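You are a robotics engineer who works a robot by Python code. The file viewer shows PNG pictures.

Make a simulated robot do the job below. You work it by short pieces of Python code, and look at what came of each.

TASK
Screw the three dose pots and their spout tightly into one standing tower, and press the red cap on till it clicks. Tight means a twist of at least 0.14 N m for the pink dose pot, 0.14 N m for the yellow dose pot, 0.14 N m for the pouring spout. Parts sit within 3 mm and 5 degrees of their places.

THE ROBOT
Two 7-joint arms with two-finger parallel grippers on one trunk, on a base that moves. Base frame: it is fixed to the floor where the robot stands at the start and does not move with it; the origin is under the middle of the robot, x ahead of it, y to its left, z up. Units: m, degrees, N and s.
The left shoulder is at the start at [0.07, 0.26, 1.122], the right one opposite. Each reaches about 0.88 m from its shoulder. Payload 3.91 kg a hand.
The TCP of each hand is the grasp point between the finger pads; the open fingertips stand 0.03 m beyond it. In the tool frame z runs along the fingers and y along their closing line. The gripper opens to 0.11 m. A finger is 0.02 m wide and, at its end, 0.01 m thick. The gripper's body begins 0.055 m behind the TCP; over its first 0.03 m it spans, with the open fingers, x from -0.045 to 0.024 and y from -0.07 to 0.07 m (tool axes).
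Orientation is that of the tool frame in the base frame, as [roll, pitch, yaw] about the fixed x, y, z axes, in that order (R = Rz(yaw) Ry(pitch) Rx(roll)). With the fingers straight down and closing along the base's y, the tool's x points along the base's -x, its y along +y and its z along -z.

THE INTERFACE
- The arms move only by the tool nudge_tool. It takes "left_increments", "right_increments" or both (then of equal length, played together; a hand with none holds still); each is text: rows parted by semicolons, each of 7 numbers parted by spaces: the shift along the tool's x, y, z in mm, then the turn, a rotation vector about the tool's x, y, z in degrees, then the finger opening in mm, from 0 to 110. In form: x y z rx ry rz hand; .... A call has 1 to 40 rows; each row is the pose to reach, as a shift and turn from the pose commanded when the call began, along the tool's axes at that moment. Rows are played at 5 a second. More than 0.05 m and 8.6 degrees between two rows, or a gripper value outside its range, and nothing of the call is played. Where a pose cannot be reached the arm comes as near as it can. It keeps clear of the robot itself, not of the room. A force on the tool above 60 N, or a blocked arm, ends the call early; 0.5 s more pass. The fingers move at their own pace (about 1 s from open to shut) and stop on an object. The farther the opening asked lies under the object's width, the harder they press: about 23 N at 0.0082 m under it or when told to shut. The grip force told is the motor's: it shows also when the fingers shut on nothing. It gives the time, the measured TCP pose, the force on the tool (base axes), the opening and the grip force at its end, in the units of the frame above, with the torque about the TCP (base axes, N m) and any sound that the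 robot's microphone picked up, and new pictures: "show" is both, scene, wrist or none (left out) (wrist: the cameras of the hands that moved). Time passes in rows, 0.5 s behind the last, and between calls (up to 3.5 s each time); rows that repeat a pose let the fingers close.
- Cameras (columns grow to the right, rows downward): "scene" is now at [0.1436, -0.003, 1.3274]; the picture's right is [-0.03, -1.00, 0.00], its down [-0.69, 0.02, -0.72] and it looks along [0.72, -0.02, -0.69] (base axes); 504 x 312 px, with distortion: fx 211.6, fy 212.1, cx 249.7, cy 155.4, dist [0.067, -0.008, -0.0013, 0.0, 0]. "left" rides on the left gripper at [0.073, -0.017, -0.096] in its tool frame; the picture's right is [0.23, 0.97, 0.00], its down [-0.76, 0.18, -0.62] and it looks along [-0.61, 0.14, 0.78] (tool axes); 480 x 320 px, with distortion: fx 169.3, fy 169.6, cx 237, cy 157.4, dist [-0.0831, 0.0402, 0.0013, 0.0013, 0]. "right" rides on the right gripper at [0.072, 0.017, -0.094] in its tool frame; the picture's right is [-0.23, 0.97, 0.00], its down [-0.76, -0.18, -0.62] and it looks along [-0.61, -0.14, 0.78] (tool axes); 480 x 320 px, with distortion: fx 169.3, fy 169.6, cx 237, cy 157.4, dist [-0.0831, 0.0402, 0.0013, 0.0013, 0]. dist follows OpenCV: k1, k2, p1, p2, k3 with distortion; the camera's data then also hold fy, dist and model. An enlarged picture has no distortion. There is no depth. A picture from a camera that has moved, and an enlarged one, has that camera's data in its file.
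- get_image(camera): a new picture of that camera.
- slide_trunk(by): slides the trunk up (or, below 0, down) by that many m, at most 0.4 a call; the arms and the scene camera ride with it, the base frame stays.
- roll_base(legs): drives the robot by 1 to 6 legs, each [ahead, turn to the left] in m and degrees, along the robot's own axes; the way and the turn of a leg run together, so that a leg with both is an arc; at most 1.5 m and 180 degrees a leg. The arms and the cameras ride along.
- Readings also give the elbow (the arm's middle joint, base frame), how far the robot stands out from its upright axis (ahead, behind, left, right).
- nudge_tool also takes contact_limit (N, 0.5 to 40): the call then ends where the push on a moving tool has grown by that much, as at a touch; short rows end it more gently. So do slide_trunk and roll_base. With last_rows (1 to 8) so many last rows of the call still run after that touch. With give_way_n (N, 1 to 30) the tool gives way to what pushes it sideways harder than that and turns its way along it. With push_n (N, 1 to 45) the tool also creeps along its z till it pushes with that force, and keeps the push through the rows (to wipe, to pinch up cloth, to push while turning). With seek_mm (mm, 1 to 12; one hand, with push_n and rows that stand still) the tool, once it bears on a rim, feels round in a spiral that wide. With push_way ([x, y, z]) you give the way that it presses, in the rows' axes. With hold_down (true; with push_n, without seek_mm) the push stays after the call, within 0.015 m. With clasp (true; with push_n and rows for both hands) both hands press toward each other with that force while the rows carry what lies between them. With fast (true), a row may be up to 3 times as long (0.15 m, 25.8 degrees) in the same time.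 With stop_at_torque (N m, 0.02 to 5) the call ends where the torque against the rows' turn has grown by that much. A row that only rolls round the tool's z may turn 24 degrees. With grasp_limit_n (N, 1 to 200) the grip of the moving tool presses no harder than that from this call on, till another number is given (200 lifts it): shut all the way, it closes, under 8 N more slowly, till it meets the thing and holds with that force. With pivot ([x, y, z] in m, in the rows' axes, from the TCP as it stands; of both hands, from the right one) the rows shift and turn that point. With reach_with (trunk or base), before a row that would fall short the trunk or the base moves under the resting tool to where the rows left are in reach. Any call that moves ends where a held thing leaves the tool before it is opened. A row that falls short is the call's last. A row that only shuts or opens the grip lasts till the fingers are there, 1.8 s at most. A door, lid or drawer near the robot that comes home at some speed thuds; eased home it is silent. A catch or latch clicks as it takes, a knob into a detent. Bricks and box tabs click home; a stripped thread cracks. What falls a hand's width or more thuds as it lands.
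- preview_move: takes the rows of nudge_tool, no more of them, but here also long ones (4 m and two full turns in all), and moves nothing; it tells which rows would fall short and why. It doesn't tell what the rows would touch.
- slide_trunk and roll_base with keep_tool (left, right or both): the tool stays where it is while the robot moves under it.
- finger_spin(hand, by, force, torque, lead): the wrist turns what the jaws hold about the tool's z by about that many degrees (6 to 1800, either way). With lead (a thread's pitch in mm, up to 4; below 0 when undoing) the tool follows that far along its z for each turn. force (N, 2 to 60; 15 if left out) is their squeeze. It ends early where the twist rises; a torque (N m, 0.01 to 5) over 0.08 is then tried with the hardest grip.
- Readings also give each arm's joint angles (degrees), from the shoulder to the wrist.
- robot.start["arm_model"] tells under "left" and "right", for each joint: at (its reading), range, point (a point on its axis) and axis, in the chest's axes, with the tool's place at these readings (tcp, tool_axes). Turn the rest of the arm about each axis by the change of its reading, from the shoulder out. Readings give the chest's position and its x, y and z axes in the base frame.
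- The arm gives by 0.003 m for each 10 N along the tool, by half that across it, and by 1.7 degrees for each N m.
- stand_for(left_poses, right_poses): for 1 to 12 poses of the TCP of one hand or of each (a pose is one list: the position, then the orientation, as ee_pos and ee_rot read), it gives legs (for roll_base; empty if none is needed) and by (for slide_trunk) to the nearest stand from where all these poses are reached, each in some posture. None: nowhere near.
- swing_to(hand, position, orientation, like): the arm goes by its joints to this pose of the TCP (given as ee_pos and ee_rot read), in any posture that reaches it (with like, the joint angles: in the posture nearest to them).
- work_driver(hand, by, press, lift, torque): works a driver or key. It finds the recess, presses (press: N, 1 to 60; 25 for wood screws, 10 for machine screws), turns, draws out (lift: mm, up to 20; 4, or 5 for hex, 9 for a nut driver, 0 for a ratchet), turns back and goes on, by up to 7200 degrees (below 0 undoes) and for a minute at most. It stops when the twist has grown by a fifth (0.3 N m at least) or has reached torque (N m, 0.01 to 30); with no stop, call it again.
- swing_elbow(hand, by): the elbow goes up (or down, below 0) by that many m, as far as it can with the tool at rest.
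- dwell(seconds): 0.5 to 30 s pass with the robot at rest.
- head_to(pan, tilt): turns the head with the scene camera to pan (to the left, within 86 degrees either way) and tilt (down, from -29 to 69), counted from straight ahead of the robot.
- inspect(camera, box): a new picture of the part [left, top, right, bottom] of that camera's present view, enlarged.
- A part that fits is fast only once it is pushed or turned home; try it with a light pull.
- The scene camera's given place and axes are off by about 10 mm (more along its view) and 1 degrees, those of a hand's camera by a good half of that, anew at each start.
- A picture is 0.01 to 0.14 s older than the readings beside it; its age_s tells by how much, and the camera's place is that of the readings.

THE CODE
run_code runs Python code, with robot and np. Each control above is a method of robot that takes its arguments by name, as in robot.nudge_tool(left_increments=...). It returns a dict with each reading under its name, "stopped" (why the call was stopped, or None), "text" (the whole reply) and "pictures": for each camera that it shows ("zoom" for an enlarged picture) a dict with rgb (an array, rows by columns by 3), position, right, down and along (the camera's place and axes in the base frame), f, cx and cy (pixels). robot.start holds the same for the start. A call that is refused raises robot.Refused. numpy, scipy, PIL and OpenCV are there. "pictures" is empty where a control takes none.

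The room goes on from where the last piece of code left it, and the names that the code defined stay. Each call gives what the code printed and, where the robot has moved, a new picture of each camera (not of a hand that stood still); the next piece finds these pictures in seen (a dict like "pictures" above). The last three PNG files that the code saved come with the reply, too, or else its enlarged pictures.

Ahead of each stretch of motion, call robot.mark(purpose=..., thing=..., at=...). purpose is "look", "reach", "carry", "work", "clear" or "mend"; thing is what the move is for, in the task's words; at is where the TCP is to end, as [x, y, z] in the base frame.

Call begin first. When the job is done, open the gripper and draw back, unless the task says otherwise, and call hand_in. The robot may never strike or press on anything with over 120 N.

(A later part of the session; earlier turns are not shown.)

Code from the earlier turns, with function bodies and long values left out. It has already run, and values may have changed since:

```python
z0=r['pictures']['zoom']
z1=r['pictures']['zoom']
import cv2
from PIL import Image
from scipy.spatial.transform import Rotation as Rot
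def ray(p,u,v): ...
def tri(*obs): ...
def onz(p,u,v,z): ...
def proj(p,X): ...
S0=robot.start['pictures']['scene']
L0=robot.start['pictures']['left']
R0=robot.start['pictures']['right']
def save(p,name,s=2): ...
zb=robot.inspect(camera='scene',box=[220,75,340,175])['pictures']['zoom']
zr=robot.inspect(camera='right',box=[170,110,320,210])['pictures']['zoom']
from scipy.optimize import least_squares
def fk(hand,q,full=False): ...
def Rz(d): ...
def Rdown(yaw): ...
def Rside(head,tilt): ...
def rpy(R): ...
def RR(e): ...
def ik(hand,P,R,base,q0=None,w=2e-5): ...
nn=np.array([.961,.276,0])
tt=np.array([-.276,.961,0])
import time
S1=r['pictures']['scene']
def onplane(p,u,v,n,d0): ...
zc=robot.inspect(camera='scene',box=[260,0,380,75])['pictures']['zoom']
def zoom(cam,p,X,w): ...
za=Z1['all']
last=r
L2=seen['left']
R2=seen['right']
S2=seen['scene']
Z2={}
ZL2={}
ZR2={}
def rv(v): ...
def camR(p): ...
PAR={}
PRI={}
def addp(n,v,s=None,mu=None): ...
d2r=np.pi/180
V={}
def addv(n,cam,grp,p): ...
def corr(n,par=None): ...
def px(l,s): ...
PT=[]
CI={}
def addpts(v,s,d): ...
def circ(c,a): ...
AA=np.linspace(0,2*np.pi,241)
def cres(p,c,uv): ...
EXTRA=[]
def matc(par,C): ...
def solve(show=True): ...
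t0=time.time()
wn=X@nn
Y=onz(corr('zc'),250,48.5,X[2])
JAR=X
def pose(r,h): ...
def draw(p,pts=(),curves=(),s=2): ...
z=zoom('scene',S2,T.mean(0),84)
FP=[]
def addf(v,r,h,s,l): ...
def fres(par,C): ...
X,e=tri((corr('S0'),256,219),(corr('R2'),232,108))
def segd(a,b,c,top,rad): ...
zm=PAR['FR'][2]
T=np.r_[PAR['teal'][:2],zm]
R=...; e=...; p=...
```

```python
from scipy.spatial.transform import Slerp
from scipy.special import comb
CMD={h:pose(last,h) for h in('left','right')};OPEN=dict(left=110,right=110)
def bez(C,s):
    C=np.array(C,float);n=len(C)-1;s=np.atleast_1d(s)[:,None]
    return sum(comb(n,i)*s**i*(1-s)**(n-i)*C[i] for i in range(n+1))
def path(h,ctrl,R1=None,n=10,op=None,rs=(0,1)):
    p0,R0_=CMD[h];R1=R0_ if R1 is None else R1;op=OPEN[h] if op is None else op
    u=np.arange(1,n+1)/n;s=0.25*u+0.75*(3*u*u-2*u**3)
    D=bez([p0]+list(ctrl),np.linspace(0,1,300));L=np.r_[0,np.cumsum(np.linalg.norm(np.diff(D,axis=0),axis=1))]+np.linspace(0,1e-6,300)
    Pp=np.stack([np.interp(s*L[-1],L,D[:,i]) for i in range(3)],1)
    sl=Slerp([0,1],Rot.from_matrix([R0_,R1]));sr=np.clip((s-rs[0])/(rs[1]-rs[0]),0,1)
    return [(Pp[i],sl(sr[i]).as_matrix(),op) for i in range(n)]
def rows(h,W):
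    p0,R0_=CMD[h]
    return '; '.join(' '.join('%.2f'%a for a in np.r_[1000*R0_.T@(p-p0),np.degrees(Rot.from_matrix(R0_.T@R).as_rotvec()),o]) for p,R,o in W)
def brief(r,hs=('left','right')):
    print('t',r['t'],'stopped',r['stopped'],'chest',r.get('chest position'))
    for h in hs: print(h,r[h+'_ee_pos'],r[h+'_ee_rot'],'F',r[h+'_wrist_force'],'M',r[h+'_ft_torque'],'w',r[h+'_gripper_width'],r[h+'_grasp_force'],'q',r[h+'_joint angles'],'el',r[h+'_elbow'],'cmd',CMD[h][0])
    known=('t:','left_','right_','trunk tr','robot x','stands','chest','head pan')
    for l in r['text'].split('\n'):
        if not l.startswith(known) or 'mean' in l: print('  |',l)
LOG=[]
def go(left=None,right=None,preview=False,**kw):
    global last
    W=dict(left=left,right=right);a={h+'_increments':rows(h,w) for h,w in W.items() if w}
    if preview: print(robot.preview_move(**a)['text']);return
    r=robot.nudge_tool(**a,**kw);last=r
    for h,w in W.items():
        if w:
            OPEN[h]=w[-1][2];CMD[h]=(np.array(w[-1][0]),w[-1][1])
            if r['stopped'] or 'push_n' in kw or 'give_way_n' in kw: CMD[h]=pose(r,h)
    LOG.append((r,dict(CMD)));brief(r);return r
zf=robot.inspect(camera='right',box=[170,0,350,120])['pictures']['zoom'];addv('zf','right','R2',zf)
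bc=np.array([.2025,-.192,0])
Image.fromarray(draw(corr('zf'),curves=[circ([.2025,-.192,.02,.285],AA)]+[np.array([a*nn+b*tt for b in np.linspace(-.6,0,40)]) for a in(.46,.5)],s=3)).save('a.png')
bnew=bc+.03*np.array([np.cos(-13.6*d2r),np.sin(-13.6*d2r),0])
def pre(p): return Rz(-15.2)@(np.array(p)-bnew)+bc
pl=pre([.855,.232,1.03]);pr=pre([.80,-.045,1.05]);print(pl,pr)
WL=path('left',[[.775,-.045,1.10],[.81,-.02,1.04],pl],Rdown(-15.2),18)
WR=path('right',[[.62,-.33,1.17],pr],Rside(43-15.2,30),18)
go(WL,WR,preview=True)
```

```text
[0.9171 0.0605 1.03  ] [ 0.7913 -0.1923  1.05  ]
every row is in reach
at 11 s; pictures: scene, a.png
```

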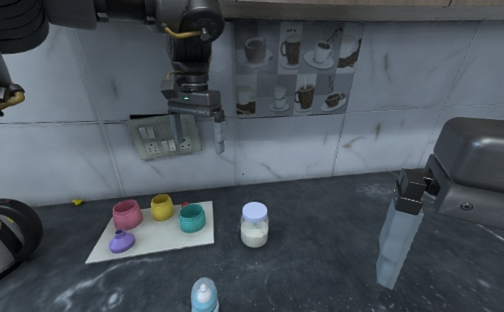

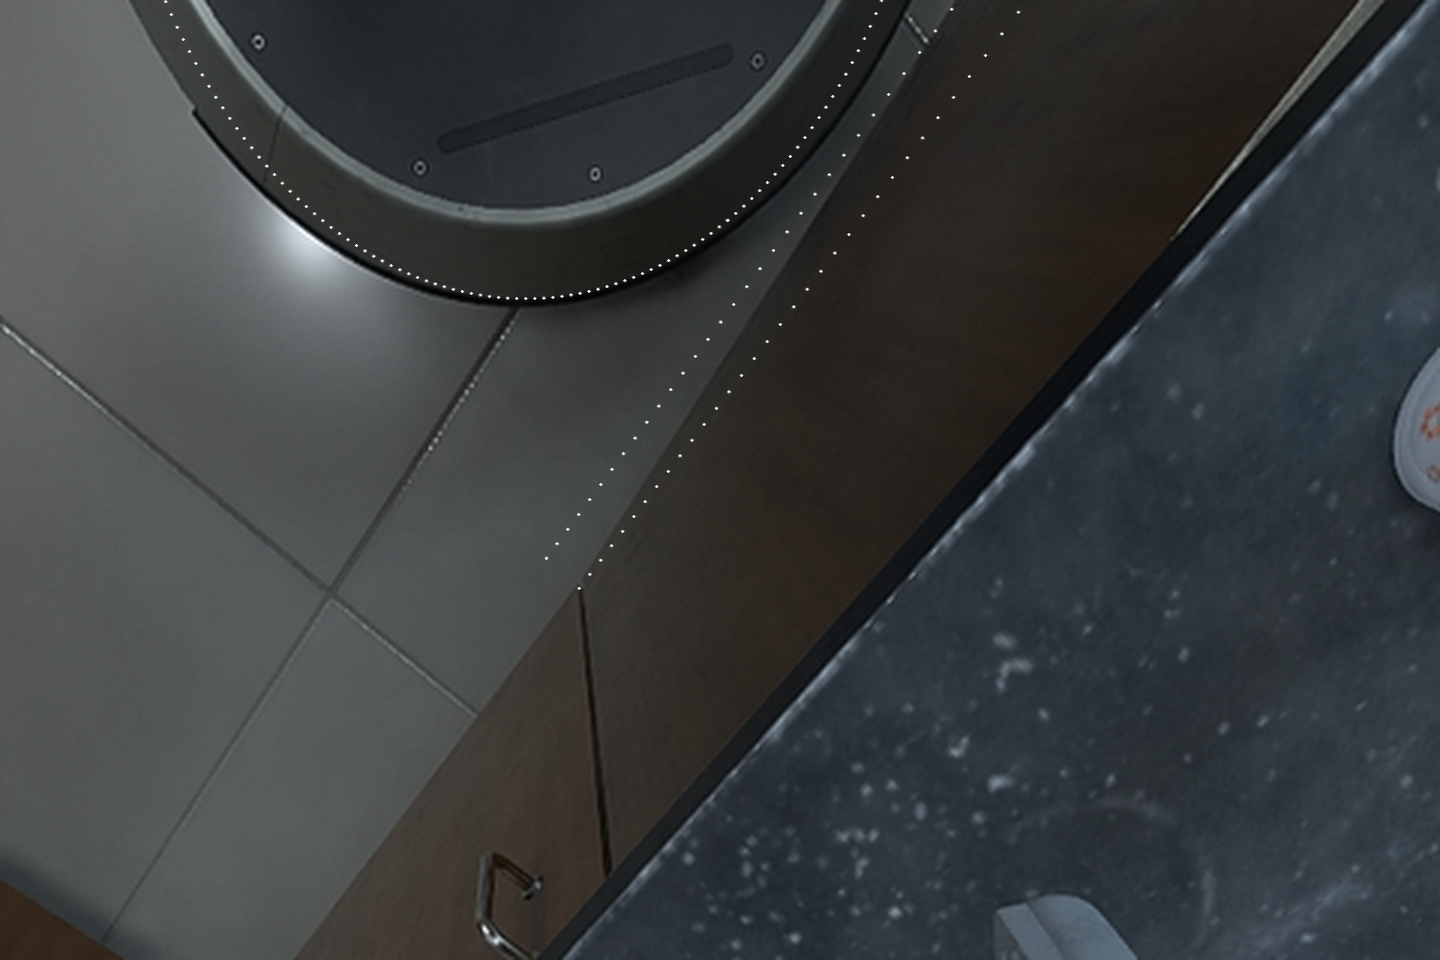

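```python
X,e=tri((corr('l2'),*px((562,787),3)),(corr('za'),*px((654,229),2)));print('cap top',X,e);CAP=X
for h in(-6,-9,-12,-15):
  base=(.2025,-.192,h,1.122);print(base)
  for hd in(43,48):
        R=Rside(hd,18);p=T+[0,0,.027]-.018*R[:,2]
        for q0 in(None,[100,20,-130,80,-30,0,-60]):
            q,e,pts=ik('right',p,R,base,q0)
            print(hd,np.round(q),round(e,4),np.round(pts[3],2),np.round(pts[4],2),np.array([[segd(pts[i],pts[i+1],c,t,ra) for i in(3,4,5)] for c,t,ra in((JAR,.96,.04),(PAR['nip'],.985,.028))]).min(1))
  for n,p in dict(cap=[CAP[0],CAP[1],.889],yel=[.9175,.146,.9],t4=T+[0,0,.24]).items():
        q,e,pts=ik('left',p,Rdown(0),base);print('   ',n,np.round(q),round(e,4),np.round(pts[3],2),np.round(pts[4],2))
```

```text
cap top [0.9527 0.0817 0.8729] [np.float64(0.0009835754358872271), np.float64(0.0009835754358872022)]
(0.2025, -0.192, -6, 1.122)
43 [  62.  -14.  -76.   58.   -7.  -27. -119.] 0.0 [ 0.58 -0.37  0.96] [ 0.71 -0.18  0.95] [0.087  0.0945]
43 [  87.  -19. -123.   58.    2.  -25.  -65.] 0.0 [ 0.61 -0.35  1.09] [ 0.71 -0.17  0.98] [0.087  0.0961]
48 [  62.  -14.  -74.   57.  -11.  -21. -121.] 0.0 [ 0.58 -0.37  0.96] [ 0.72 -0.19  0.95] [0.072  0.1103]
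48 [  86.  -17. -123.   57.    5.  -18.  -69.] 0.0 [ 0.61 -0.36  1.08] [ 0.72 -0.18  0.98] [0.072 0.111]
    cap [  99.    9. -146.   26.  -66.   51.  122.] 0.0085 [0.68 0.06 1.15] [0.91 0.03 1.13]
    yel [ 107.   21. -146.   46.  -61.   45.  126.] 0.0 [0.66 0.14 1.2 ] [0.89 0.1  1.14]
    t4 [ 124.    7. -146.   44.  -83.   58.  120.] 0.0013 [0.63 0.05 1.31] [ 0.85 -0.03  1.32]
(0.2025, -0.192, -9, 1.122)
43 [  62.  -19.  -76.   53.   -7.  -24. -121.] 0.0 [ 0.56 -0.36  0.97] [ 0.7  -0.17  0.95] [0.087 0.092]
43 [  84.  -22. -120.   53.    1.  -21.  -70.] 0.0 [ 0.59 -0.35  1.07] [ 0.71 -0.17  0.98] [0.087  0.0935]
48 [  63.  -18.  -74.   51.  -12.  -18. -123.] 0.0 [ 0.56 -0.36  0.97] [ 0.72 -0.18  0.96] [0.072  0.1081]
48 [  85.  -22. -123.   51.    4.  -15.  -69.] 0.0 [ 0.59 -0.35  1.07] [ 0.72 -0.18  0.98] [0.072  0.1082]
    cap [  99.   13. -146.   27.  -68.   51.  120.] 0.0014 [0.69 0.06 1.16] [0.92 0.03 1.13]
    yel [ 110.   26. -146.   54.  -60.   41.  129.] 0.0 [0.67 0.15 1.22] [0.89 0.11 1.15]
    t4 [ 128.   13. -146.   55.  -78.   55.  128.] 0.0 [0.63 0.07 1.33] [ 0.84 -0.02  1.33]
(0.2025, -0.192, -12, 1.122)
43 [  68.  -22.  -89.   49.   -6.  -19. -107.] 0.0043 [ 0.56 -0.36  1.  ] [ 0.7  -0.18  0.96] [0.0856 0.091 ]
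43 [  68.  -22.  -89.   49.   -6.  -19. -106.] 0.0043 [ 0.56 -0.36  1.  ] [ 0.7  -0.18  0.96] [0.0856 0.091 ]
48 [  69.  -22.  -89.   46.   -8.  -12. -107.] 0.0022 [ 0.56 -0.36  1.  ] [ 0.71 -0.18  0.96] [0.0718 0.1053]
48 [  70.  -22.  -90.   46.   -7.  -12. -106.] 0.0022 [ 0.56 -0.36  1.  ] [ 0.71 -0.18  0.96] [0.0718 0.1053]
    cap [ 105.   21. -146.   43.  -61.   45.  129.] 0.0 [0.7  0.09 1.19] [0.92 0.04 1.13]
    yel [ 112.   32. -146.   59.  -60.   38.  130.] 0.0 [0.67 0.16 1.22] [0.89 0.11 1.15]
    t4 [ 131.   18. -146.   61.  -76.   52.  132.] 0.0 [0.63 0.09 1.34] [ 0.84 -0.01  1.33]
(0.2025, -0.192, -15, 1.122)
43 [  68.  -22.  -89.   52.   -5.  -18. -108.] 0.0239 [ 0.55 -0.38  0.99] [ 0.69 -0.19  0.96] [0.0798 0.0908]
43 [  68.  -22.  -89.   52.   -5.  -18. -108.] 0.0239 [ 0.55 -0.38  0.99] [ 0.69 -0.19  0.96] [0.0798 0.0908]
48 [  69.  -22.  -89.   50.   -7.  -12. -108.] 0.022 [ 0.55 -0.38  1.  ] [ 0.7  -0.2   0.96] [0.0696 0.1036]
48 [  69.  -22.  -89.   50.   -7.  -12. -108.] 0.022 [ 0.55 -0.38  1.  ] [ 0.7  -0.2   0.96] [0.0696 0.1036]
    cap [ 108.   27. -146.   51.  -60.   41.  132.] 0.0 [0.7 0.1 1.2] [0.92 0.04 1.14]
    yel [ 115.   38. -146.   63.  -61.   35.  130.] 0.0 [0.68 0.18 1.23] [0.89 0.11 1.15]
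    t4 [ 133.   24. -145.   66.  -77.   49.  134.] 0.0 [0.64 0.1  1.35] [ 0.84 -0.01  1.34]
at 11 s; pictures: none, as the robot has not moved
```

```python
def pre(p): return Rz(-12)@(np.array(p)-bc)+bc
pl=pre([.858,.233,1.02]);pr=pre([.81,-.037,1.04]);print(pl,pr)
WL=path('left',[[.775,-.045,1.10],[.80,-.02,1.04],pl],Rdown(-12),18)
WR=path('right',[[.62,-.33,1.17],pr],Rside(44-12,27),18)
go(WL,WR,preview=True)
robot.mark(purpose='reach',thing='pink dose pot',at=list(pl))
r=go(WL,WR,show='both')
P3=r['pictures'];r3=r
```

```text
[0.932  0.0874 1.02  ] [ 0.829  -0.1667  1.04  ]
every row is in reach
Traceback (most recent call last):
  File "code15", line 8, in <module>
    r=go(WL,WR,show='both')
  File "code13", line 29, in go
    r=robot.nudge_tool(**a,**kw);last=r
Refused: row 6 steps farther than a row can; nothing moved
at 11 s; pictures: scene
```

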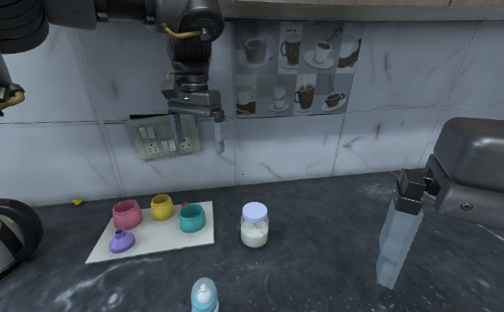

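```python
print(np.degrees(Rot.from_matrix(CMD['right'][1].T@Rside(32,27)).magnitude()))
WL=path('left',[[.775,-.045,1.10],[.80,-.02,1.04],pl],Rdown(-12),26)
WR=path('right',[[.62,-.33,1.17],pr],Rside(44-12,27),26)
q=last['right_joint angles']
for w in WR[2::3]:
    q,e,pts=ik('right',w[0],w[1],(.2025,-.192,-21.2,1.122),q);print(np.round(q),round(e,4),np.round(w[0],2),np.round(pts[3],2),np.round(pts[5],2),np.round(w[0]+w[1]@[.084,.02,-.11],2))
robot.mark(purpose='reach',thing='pink dose pot',at=[float(a) for a in pl])
r=go(WL,WR,show='both')
P3=r['pictures'];r3=r
```

```text
135.1123573249763
[ 142.   12.  -83.  108.  -82.   55. -158.] 0.0 [ 0.5  -0.35  1.21] [ 0.37 -0.59  1.42] [ 0.5  -0.37  1.4 ] [ 0.43 -0.31  1.33]
[ 135.   13.  -82.  105.  -78.   49. -146.] 0.0 [ 0.54 -0.34  1.2 ] [ 0.4  -0.6   1.39] [ 0.53 -0.38  1.38] [ 0.48 -0.3   1.32]
[ 126.   13.  -80.  101.  -72.   39. -131.] 0.0 [ 0.59 -0.32  1.17] [ 0.43 -0.62  1.35] [ 0.57 -0.39  1.35] [ 0.55 -0.29  1.3 ]
[ 117.   12.  -79.   99.  -66.   26. -114.] 0.0 [ 0.64 -0.29  1.15] [ 0.47 -0.62  1.3 ] [ 0.61 -0.39  1.3 ] [ 0.61 -0.27  1.28]
[108.   9. -78.  97. -59.  10. -99.] 0.0 [ 0.7  -0.26  1.12] [ 0.5  -0.62  1.25] [ 0.63 -0.37  1.25] [ 0.67 -0.26  1.25]
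[101.   5. -78.  95. -53.  -7. -87.] 0.0 [ 0.75 -0.23  1.09] [ 0.52 -0.59  1.2 ] [ 0.65 -0.34  1.2 ] [ 0.72 -0.25  1.22]
[ 96.  -1. -80.  90. -47. -20. -78.] 0.0 [ 0.79 -0.2   1.06] [ 0.54 -0.56  1.17] [ 0.67 -0.3   1.16] [ 0.76 -0.23  1.19]
[ 92.  -6. -80.  84. -43. -29. -74.] 0.0 [ 0.82 -0.17  1.05] [ 0.55 -0.53  1.14] [ 0.68 -0.27  1.14] [ 0.78 -0.22  1.17]
t 16.7 stopped None chest [0.2033, -0.1934, 1.1216]
left [0.9307, 0.0889, 1.0201] [-179.9, -0.3, 168.1] F [1.1, 0.0, 0.4] M [-0.03, -0.04, -0.01] w 0.11 0.1 q [127.7, 37.0, -147.8, 62.1, -75.7, 41.0, 114.0] el [0.6837, 0.1299, 1.2906] cmd [0.932  0.0874 1.02  ]
right [0.8297, -0.1655, 1.0389] [-179.4, -62.9, 31.7] F [0.1, 0.2, -1.0] M [0.0, -0.03, 0.01] w 0.11 0.0 q [94.6, -7.5, -86.3, 82.3, -38.2, -29.7, -67.1] el [0.5474, -0.5201, 1.1546] cmd [ 0.829  -0.1667  1.04  ]
  | left joints allow a turn about the tool's z of: [280.0, -60.0]
  | right joints allow a turn about the tool's z of: [150.0, -140.0]
  | stops so far: 1
at 17 s; pictures: scene, right, left
```

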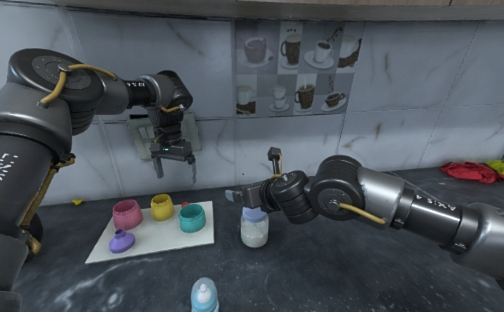

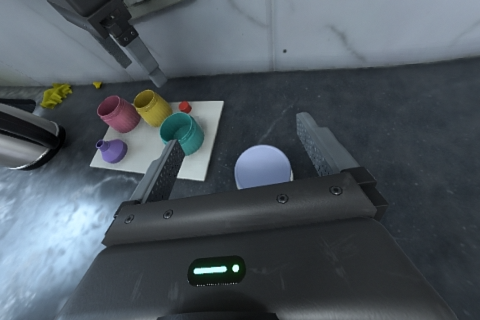

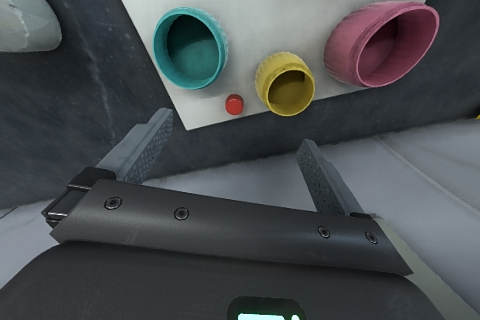

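```python
OB=dict(pink=PAR['pink'][:3],yel=PAR['yel'][:3],teal=PAR['teal'][:3],sp=PAR['sp'][:3],cap=CAP)
addv('L3','left','L3',P3['left']);addv('R3','right','R3',P3['right']);addv('S3','scene','S3',P3['scene'])
addv('l3a','left','L3',robot.inspect(camera='left',box=[130,0,334,136])['pictures']['zoom'])
addv('l3b','left','L3',robot.inspect(camera='left',box=[300,0,462,108])['pictures']['zoom'])
addv('l3c','left','L3',zoom('left',P3['left'],CAP,81))
addv('r3a','right','R3',robot.inspect(camera='right',box=[75,80,237,188])['pictures']['zoom'])
addv('r3h','right','R3',robot.inspect(camera='right',box=[40,0,190,100])['pictures']['zoom'])
robot.mark(purpose='reach',thing='pink dose pot',at=[.858,.233,1.02])
r=robot.roll_base(legs=[[0,12]]);last=r
for h in CMD: CMD[h]=pose(r,h)
brief(r);print(r['robot x, y, heading']);r4=r
save(V['l3a'][2],'a.png',3);save(V['r3a'][2],'b.png',3);save(V['r3h'][2],'c.png',2)
```

```text
t 18.5 stopped None chest [0.2033, -0.1937, 1.1216]
left [0.8544, 0.2341, 1.0196] [-180.0, -0.3, -180.0] F [0.4, -0.8, 0.1] M [0.0, 0.01, -0.01] w 0.11 0.1 q [127.7, 37.1, -147.7, 62.1, -75.9, 40.8, 113.9] el [0.6056, 0.2232, 1.2905] cmd [0.8544 0.2341 1.0196]
right [0.8108, -0.0358, 1.0398] [-179.5, -62.9, 43.8] F [-0.2, 0.2, 0.7] M [-0.01, 0.02, -0.01] w 0.11 0.1 q [94.6, -7.4, -86.4, 82.2, -38.1, -29.6, -67.3] el [0.6093, -0.438, 1.1538] cmd [ 0.8108 -0.0358  1.0398]
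  | stops so far: 1
[0.2011, -0.1919, -9.0]
at 18 s; pictures: scene, right, left, a.png, b.png, c.png
```

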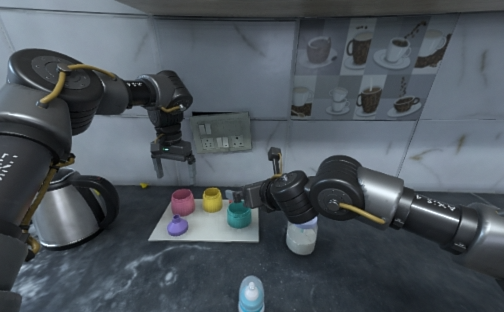

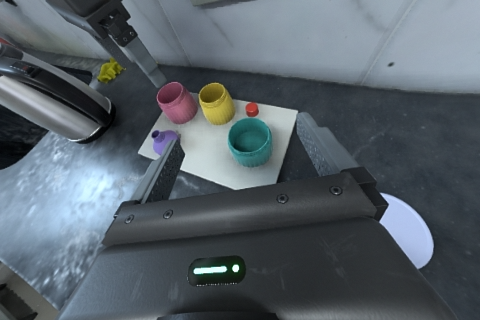

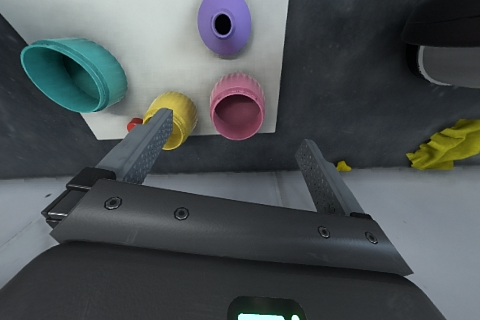

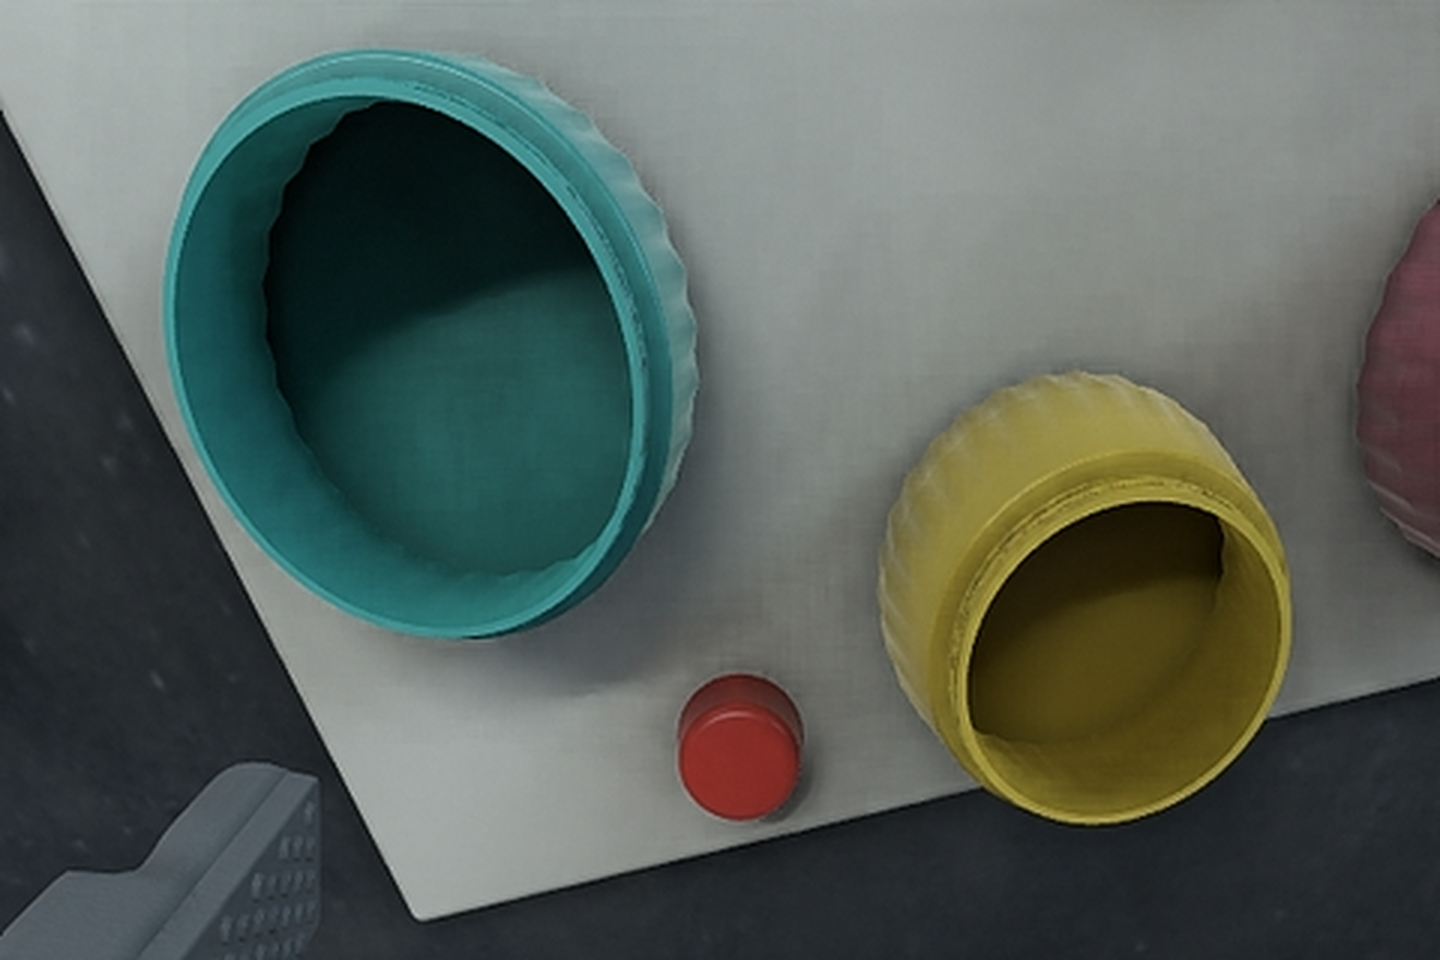

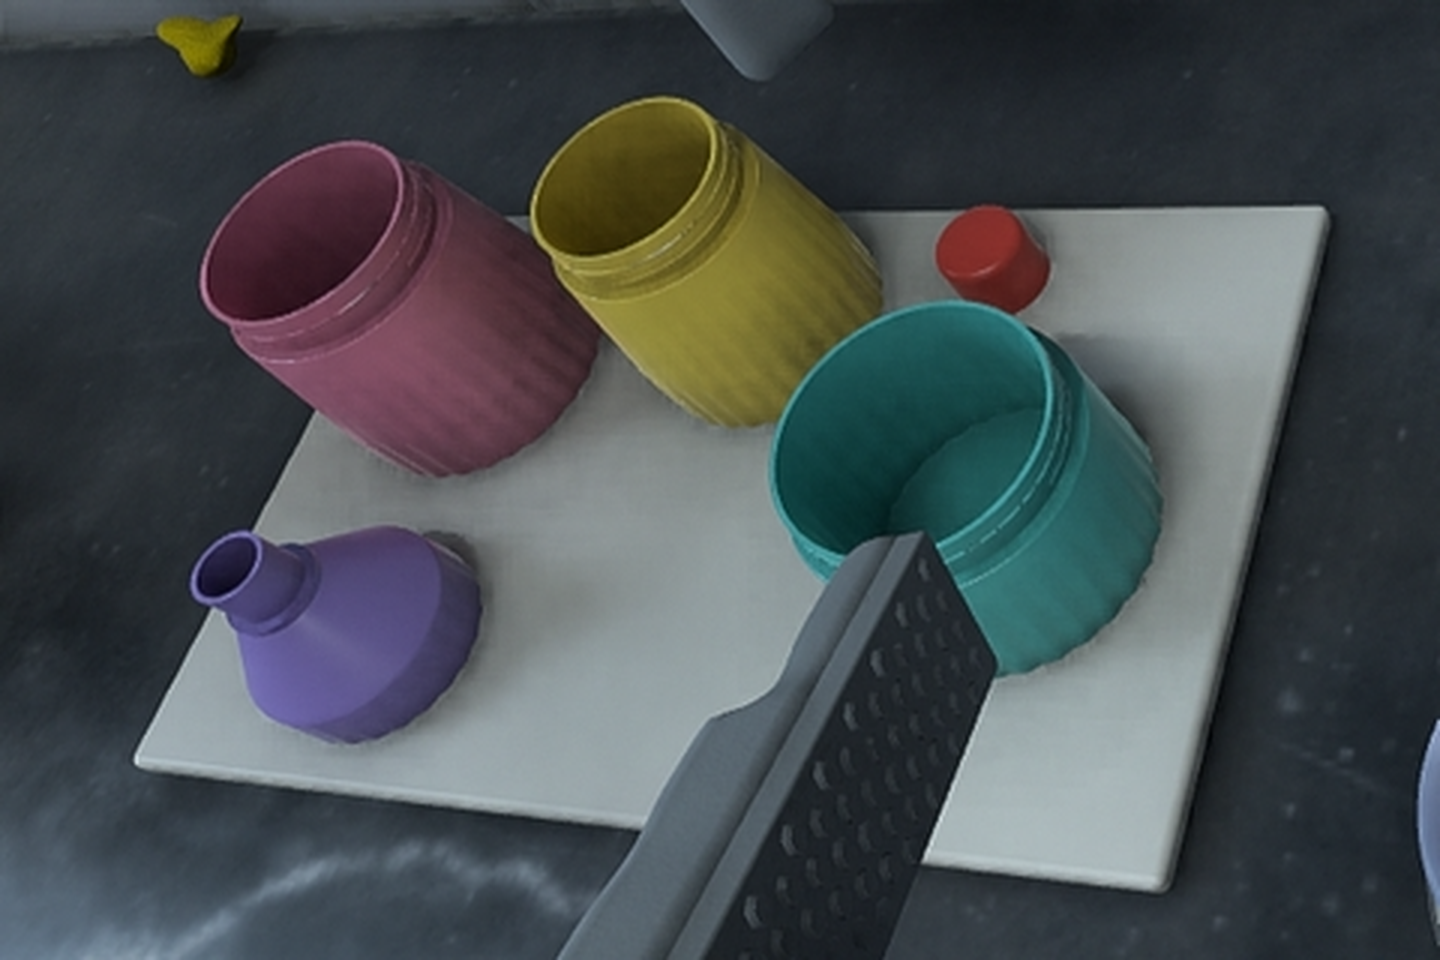

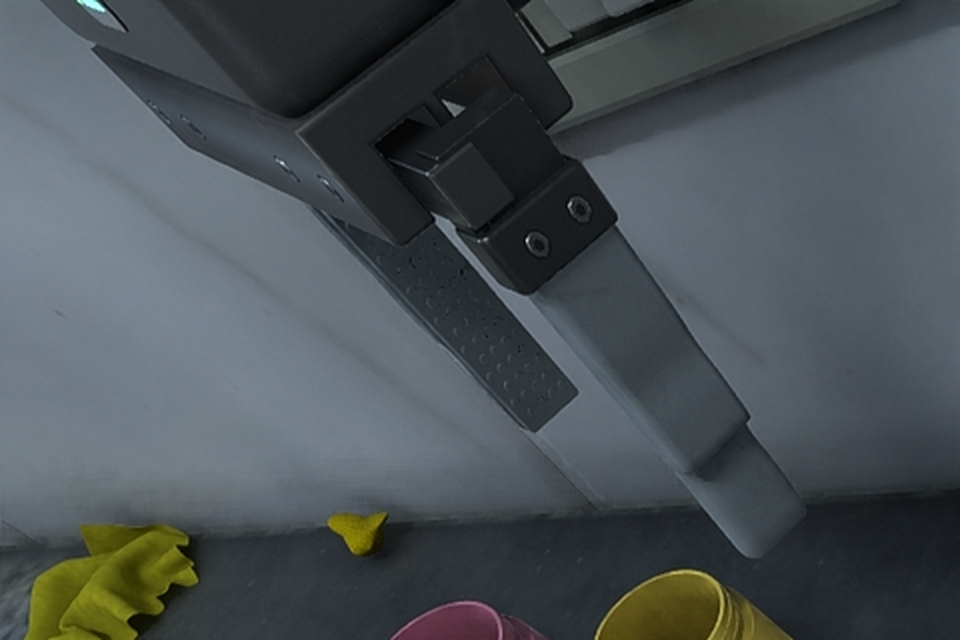

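```python
from scipy.ndimage import map_coordinates,gaussian_filter
P4=dict(seen)
addv('L4','left','L4',P4['left']);addv('R4','right','R4',P4['right']);addv('S4','scene','S4',P4['scene'])
def insp(n,cam,grp,box): addv(n,cam,grp,robot.inspect(camera=cam,box=box)['pictures']['zoom'])
insp('l4a','left','L4',[125,0,350,150]);insp('l4b','left','L4',[0,20,180,140]);insp('l4c','left','L4',[175,65,295,145])
insp('r4a','right','R4',[130,75,310,195]);insp('s4a','scene','S4',[142,175,267,252])
def edge(v,c,w,sign=1,ang=None,mode='lum',thr=3):
    p=corr(v) if isinstance(v,str) else v;im=p['rgb'].astype(float)
    g=im.sum(2)/3 if mode=='lum' else 100*(im.max(2)-im.min(2))/(im.max(2)+10)
    g=gaussian_filter(g,.7);a=np.linspace(0,2*np.pi,60,endpoint=False) if ang is None else ang
    Q=proj(p,circ(c,a));t=proj(p,circ(c,a+.01))-Q;nrm=np.stack([t[:,1],-t[:,0]],1);nrm/=np.linalg.norm(nrm,axis=1)[:,None]
    ctr=proj(p,circ(c,AA)).mean(0);nrm*=np.sign(((Q-ctr)*nrm).sum(1))[:,None]
    s=np.arange(-w,w+.01,.25);out=[]
    for q,n in zip(Q,nrm):
        X=q+s[:,None]*n
        if X.min()<1 or X[:,0].max()>g.shape[1]-2 or X[:,1].max()>g.shape[0]-2: continue
        d=sign*np.gradient(map_coordinates(g,[X[:,1],X[:,0]],order=3,prefilter=False),.25);i=np.argmax(d)
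        if 0<i<len(s)-1 and d[i]>thr: out.append(X[i])
    return np.array(out)
def clean(uv,tol=.6):
    best=None;rng=np.random.default_rng(0)
    for _ in range(400):
        (cx,cy),(a,b),th=cv2.fitEllipse(uv[rng.choice(len(uv),6,replace=False)].astype(np.float32))
        if not(min(a,b)>5):continue
        c,s=np.cos(th*d2r),np.sin(th*d2r);d=uv-[cx,cy];x=(d@[c,s])/(a/2);y=(d@[-s,c])/(b/2)
        e=np.abs(x*x+y*y-1)/(2*np.hypot(x/(a/2),y/(b/2)));m=e<tol
        if best is None or m.sum()>best.sum():best=m
    return uv[best]
IE={};addp('wall',[.0007],[.0003])
def ieres(par,C):
    return np.concatenate([cres(C[v],par[k]-[0,0,0,par['wall'][0]],uv)/(0.5*np.sqrt(max(1,len(uv)/10))) for (v,k),uv in IE.items()])
def show(v,curves=(),s=2,pts=()):
    im=draw(corr(v),pts=pts,curves=curves,s=s)
    for (vv,k),uv in IE.items():
        if vv==v:
            for u in uv: cv2.circle(im,tuple(int(round(a*16)) for a in (u+.5)*s-.5),24,(255,0,0),-1,cv2.LINE_AA,4)
    return im
VK=dict(l3a=['teal','yel'],l3b=['pink'],r3a=['teal','yel','pink','sp'],l4a=['pink','sp'],l4b=['teal'],r4a=['teal','yel','pink','sp'],s4a=['teal','yel','pink','sp'])
for v,ks in VK.items():
    for k in ks:
        uv=edge(v,PAR[k],4 if k=='sp' else 8);IE[(v,k)]=clean(uv);print(v,k,len(uv),len(IE[(v,k)]))
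EXTRA.append(ieres)
addpts('l3a',3,dict(BR=(418,920)));addpts('r3a',3,dict(BR=(1328,206),FR=(1166,885),FL=(133,762)))
for n in PRI:
    if n.startswith('g_'): PRI[n]=(np.zeros(6),np.array([.0009]*3+[.1*d2r]*3))
solve()
Image.fromarray(np.vstack([np.hstack([show('l4a'),show('r4a')]),np.hstack([show('l3b'),show('l4b')])])).save('a.png')
Image.fromarray(show('s4a',s=3)).save('b.png')
```

```text
l3a teal 60 49
l3a yel 60 60
l3b pink 56 53
r3a teal 56 52
r3a yel 60 60
r3a pink 60 60
r3a sp 39 33
l4a pink 60 59
l4a sp 28 28
l4b teal 60 53
r4a teal 60 54
r4a yel 60 60
r4a pink 60 60
r4a sp 60 60
s4a teal 44 40
s4a yel 60 60
s4a pink 60 60
s4a sp 60 60
cost 124.46972841762782 n 1218 134
cam_scene [-0.0007  0.0025  0.0045 -0.017   0.0162 -0.0036] +- [0.0014 0.0014 0.0016 0.0021 0.0024 0.0017]
cam_left [-0.0002 -0.0013  0.0001 -0.0083  0.0005 -0.0089] +- [0.0007 0.0007 0.0011 0.0022 0.0018 0.0018]
cam_right [ 0.0003 -0.     -0.016  -0.0038 -0.0022  0.0023] +- [0.0007 0.0008 0.0011 0.0021 0.0015 0.0017]
stand0 [ 0.0006  0.0001 -0.0001] +- [0.0014 0.002  0.0024]
FL [0.7236 0.2596 0.8555] +- [0.001  0.0012 0.0014]
FR [ 0.8156 -0.0563  0.8553] +- [0.0009 0.0006 0.0014]
BL [0.9144 0.3145 0.8555] +- [0.0015 0.0014 0.0014]
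BR [ 1.0062 -0.0008  0.8555] +- [0.0012 0.0007 0.0014]
nip [ 0.6085 -0.0955  0.9738] +- [0.0014 0.001  0.0018]
pink [0.8731 0.237  0.922  0.031 ] +- [0.0009 0.0009 0.0012 0.0001]
yel [0.9169 0.1452 0.922  0.0265] +- [0.0009 0.0007 0.0011 0.0001]
teal [0.8824 0.0304 0.9099 0.0356] +- [0.0008 0.0005 0.0011 0.0001]
sp [0.7858 0.2007 0.9051 0.01  ] +- [0.0008 0.0008 0.0011 0.0001]
fing [0.0097 0.0556 0.03  ] +- [0.0001 0.0003 0.0006]
wall [0.0012] +- [0.0001]
at 18 s; pictures: a.png, b.png
```

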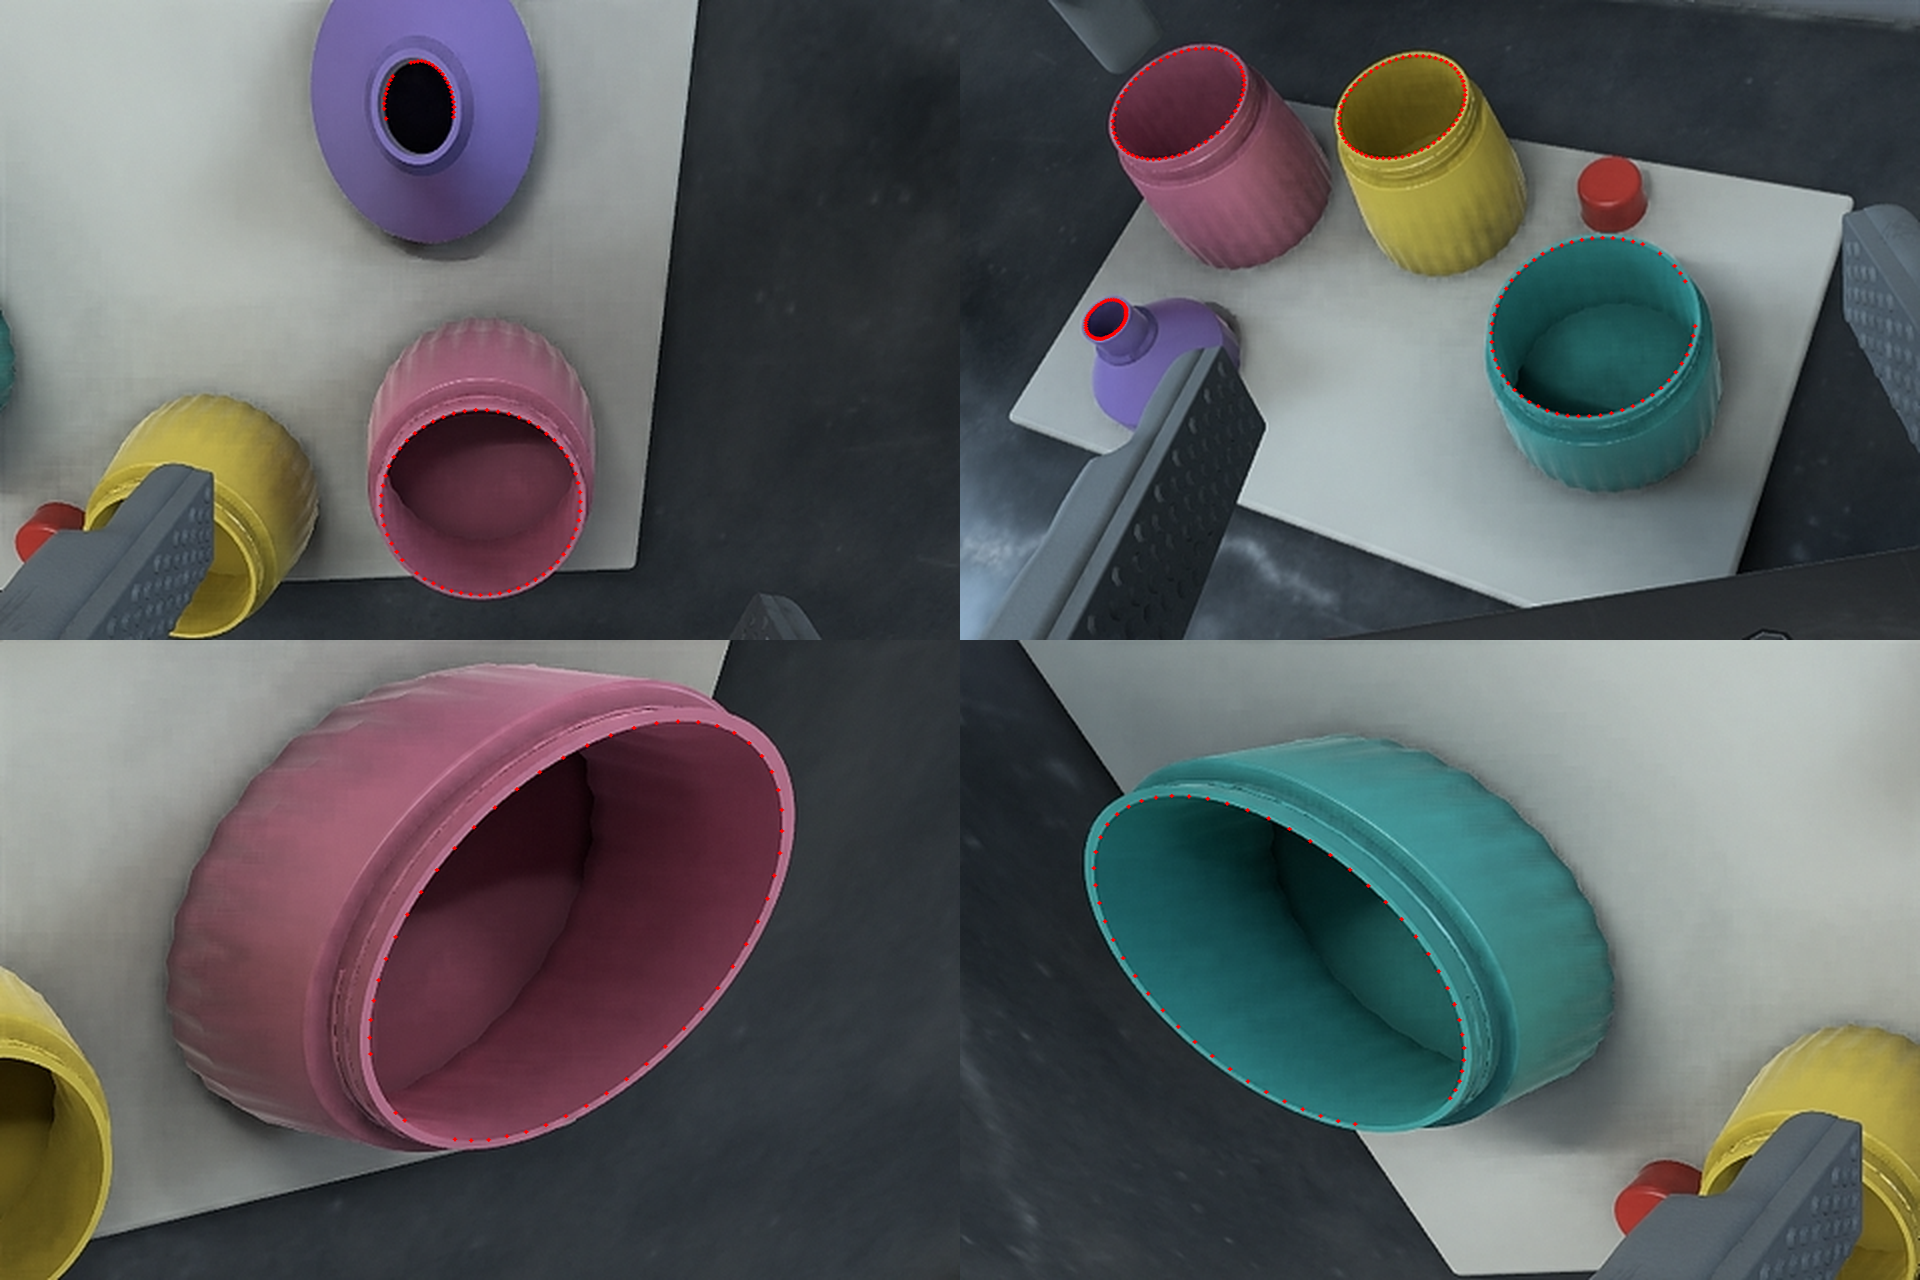

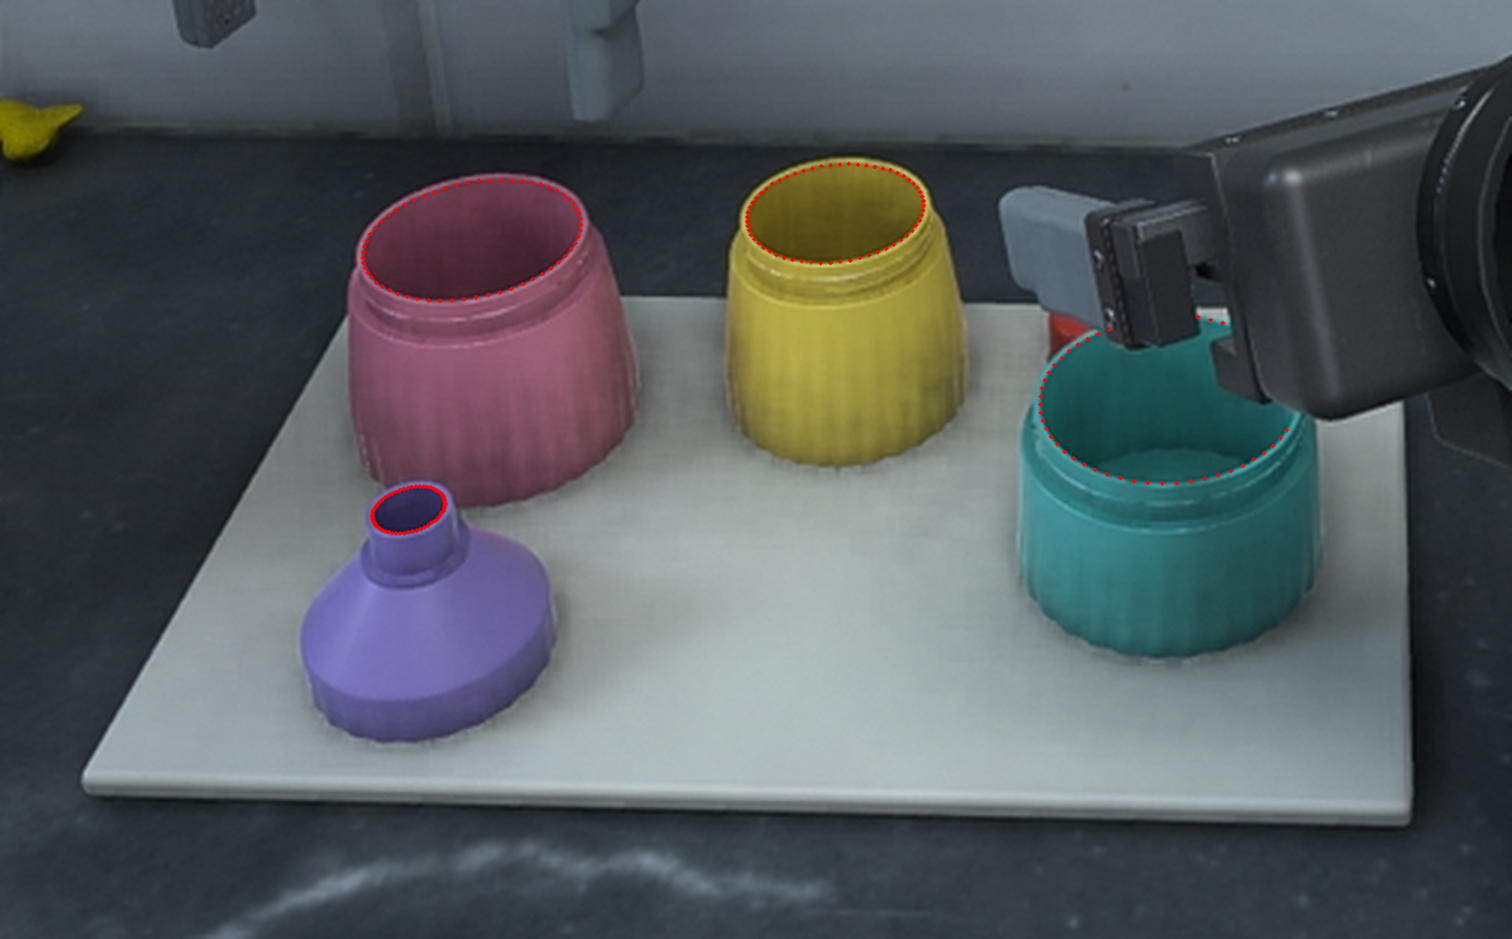

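```python
def fitzr(v,xy,uv,z0_,r0,fixz=False):
    p=corr(v)
    s=least_squares(lambda x:np.r_[cres(p,np.r_[xy,x],uv),(x[0]-z0_)*(1e5 if fixz else 1)],[z0_,r0]);return s.x,np.round(np.abs(s.fun).max(),1)
zm=PAR['FR'][2]
D={('teal','bot'):[(1022,580),(1080,638),(1165,658),(1250,638),(1320,562)],('teal','sh'):[(1024,432),(1070,505),(1160,531),(1250,510),(1312,440)],
('pink','bot'):[(490,504),(570,478),(638,405),(362,470)],('pink','sh'):[(352,292),(420,340),(500,334),(570,305),(606,250)],
('yel','bot'):[(730,415),(780,458),(840,467),(920,441),(968,380)],('yel','sh'):[(733,250),(770,294),(830,303),(900,285),(945,235)],
('sp','bot'):[(312,695),(400,742),(490,714),(556,635)],('sp','sk'):[(302,640),(340,688),(400,697),(480,673),(551,595)],('sp','col'):[(364,560),(410,587),(468,540)]}
for (k,n),uv in D.items():
    x,e=fitzr('s4a',PAR[k][:2],px(uv,3),zm+(0 if n=='bot' else .03),.035);print(k,n,x[0]-zm,x[1],e)
for k in('teal','pink','yel','sp'):print(k,PAR[k][2]-zm)
for n in PAR:
    if n.startswith('g_'):print(n,PAR[n])
def tcp_fk(r,h):
    p,R=fk(h,r[h+'_joint angles']);A=np.array(r['chest axes']).T;return A@p+r['chest position'],A@R
CO=dict(left=np.array([.073,-.017,-.096]),right=np.array([.072,.017,-.094]))
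for r_,PP in((r3,P3),(r4,P4)):
    for h in CO:
        p,R=pose(r_,h);print(h,p,PP[h]['position']-R@CO[h],tcp_fk(r_,h)[0],rpy(tcp_fk(r_,h)[1]))
insp('r4h','right','R4',[30,0,180,100]);insp('s4h','scene','S4',[215,140,375,240])
save(V['r4h'][2],'a.png');save(V['s4h'][2],'b.png',3)
```

```text
teal bot 0.0030286273202265734 0.0419040613926846 0.4
teal sh 0.043086243627298626 0.03890215586358504 0.5
pink bot 0.004941300388180303 0.0407501236017965 0.6
pink sh -1.6754382917958597 2.4589472633107703 13.3
yel bot 0.0035581108406996798 0.03551407580476748 0.7
yel sh -1.519645172227976 2.1989454895626572 11.8
sp bot 0.002607706101463103 0.030869579621844705 0.6
sp sk 0.017041649059273523 0.030804892125334656 1.1
sp col 0.035783676908985096 0.012785893059204096 0.2
teal 0.054578168370089664
pink 0.06669315243416463
yel 0.06671220336450623
sp 0.049784265535473216
g_S0 [-0.0003 -0.0001  0.0001 -0.0003  0.0005  0.0004]
g_L0 [ 0.0003 -0.0001  0.0004 -0.0003 -0.0013 -0.    ]
g_S1 [ 0.0001  0.0002 -0.0002  0.0005  0.0005  0.0001]
g_R0 [-0.0001  0.0001 -0.0001  0.0001  0.0002  0.0001]
g_S2 [ 0.0002 -0.      0.0003  0.      0.0003 -0.0006]
g_L2 [-0.0002  0.0007  0.0001  0.0005  0.0005 -0.0003]
g_R2 [-0.0003  0.0006  0.0006 -0.0002 -0.001  -0.0011]
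g_L3 [ 0.0003 -0.0001 -0.0001 -0.0002 -0.0001  0.0011]
g_R3 [-0.0002  0.0003 -0.0001 -0.0001  0.0008  0.0003]
g_S3 [ 0.  0.  0. -0. -0. -0.]
g_L4 [-0.0002 -0.0004 -0.0004  0.0001  0.0004 -0.0004]
g_R4 [ 0.      0.0001 -0.0005  0.0003 -0.0019  0.0004]
g_S4 [-0.0001  0.     -0.0002 -0.0002 -0.0009  0.0001]
left [0.9307 0.0889 1.0201] [0.932  0.0867 1.0183] [0.931  0.0873 1.0191] [-179.866    -0.254   167.9317]
right [ 0.8297 -0.1655  1.0389] [ 0.8295 -0.168   1.0399] [ 0.8296 -0.1661  1.0401] [-179.4062  -62.8919   31.571 ]
left [0.8544 0.2341 1.0196] [0.8571 0.2337 1.0189] [0.8551 0.2349 1.0192] [ 179.9969   -0.2757 -179.8541]
right [ 0.8108 -0.0358  1.0398] [ 0.8106 -0.0365  1.0387] [ 0.8111 -0.0363  1.0397] [-179.6497  -62.8857   43.9145]
at 18 s; pictures: a.png, b.png
```

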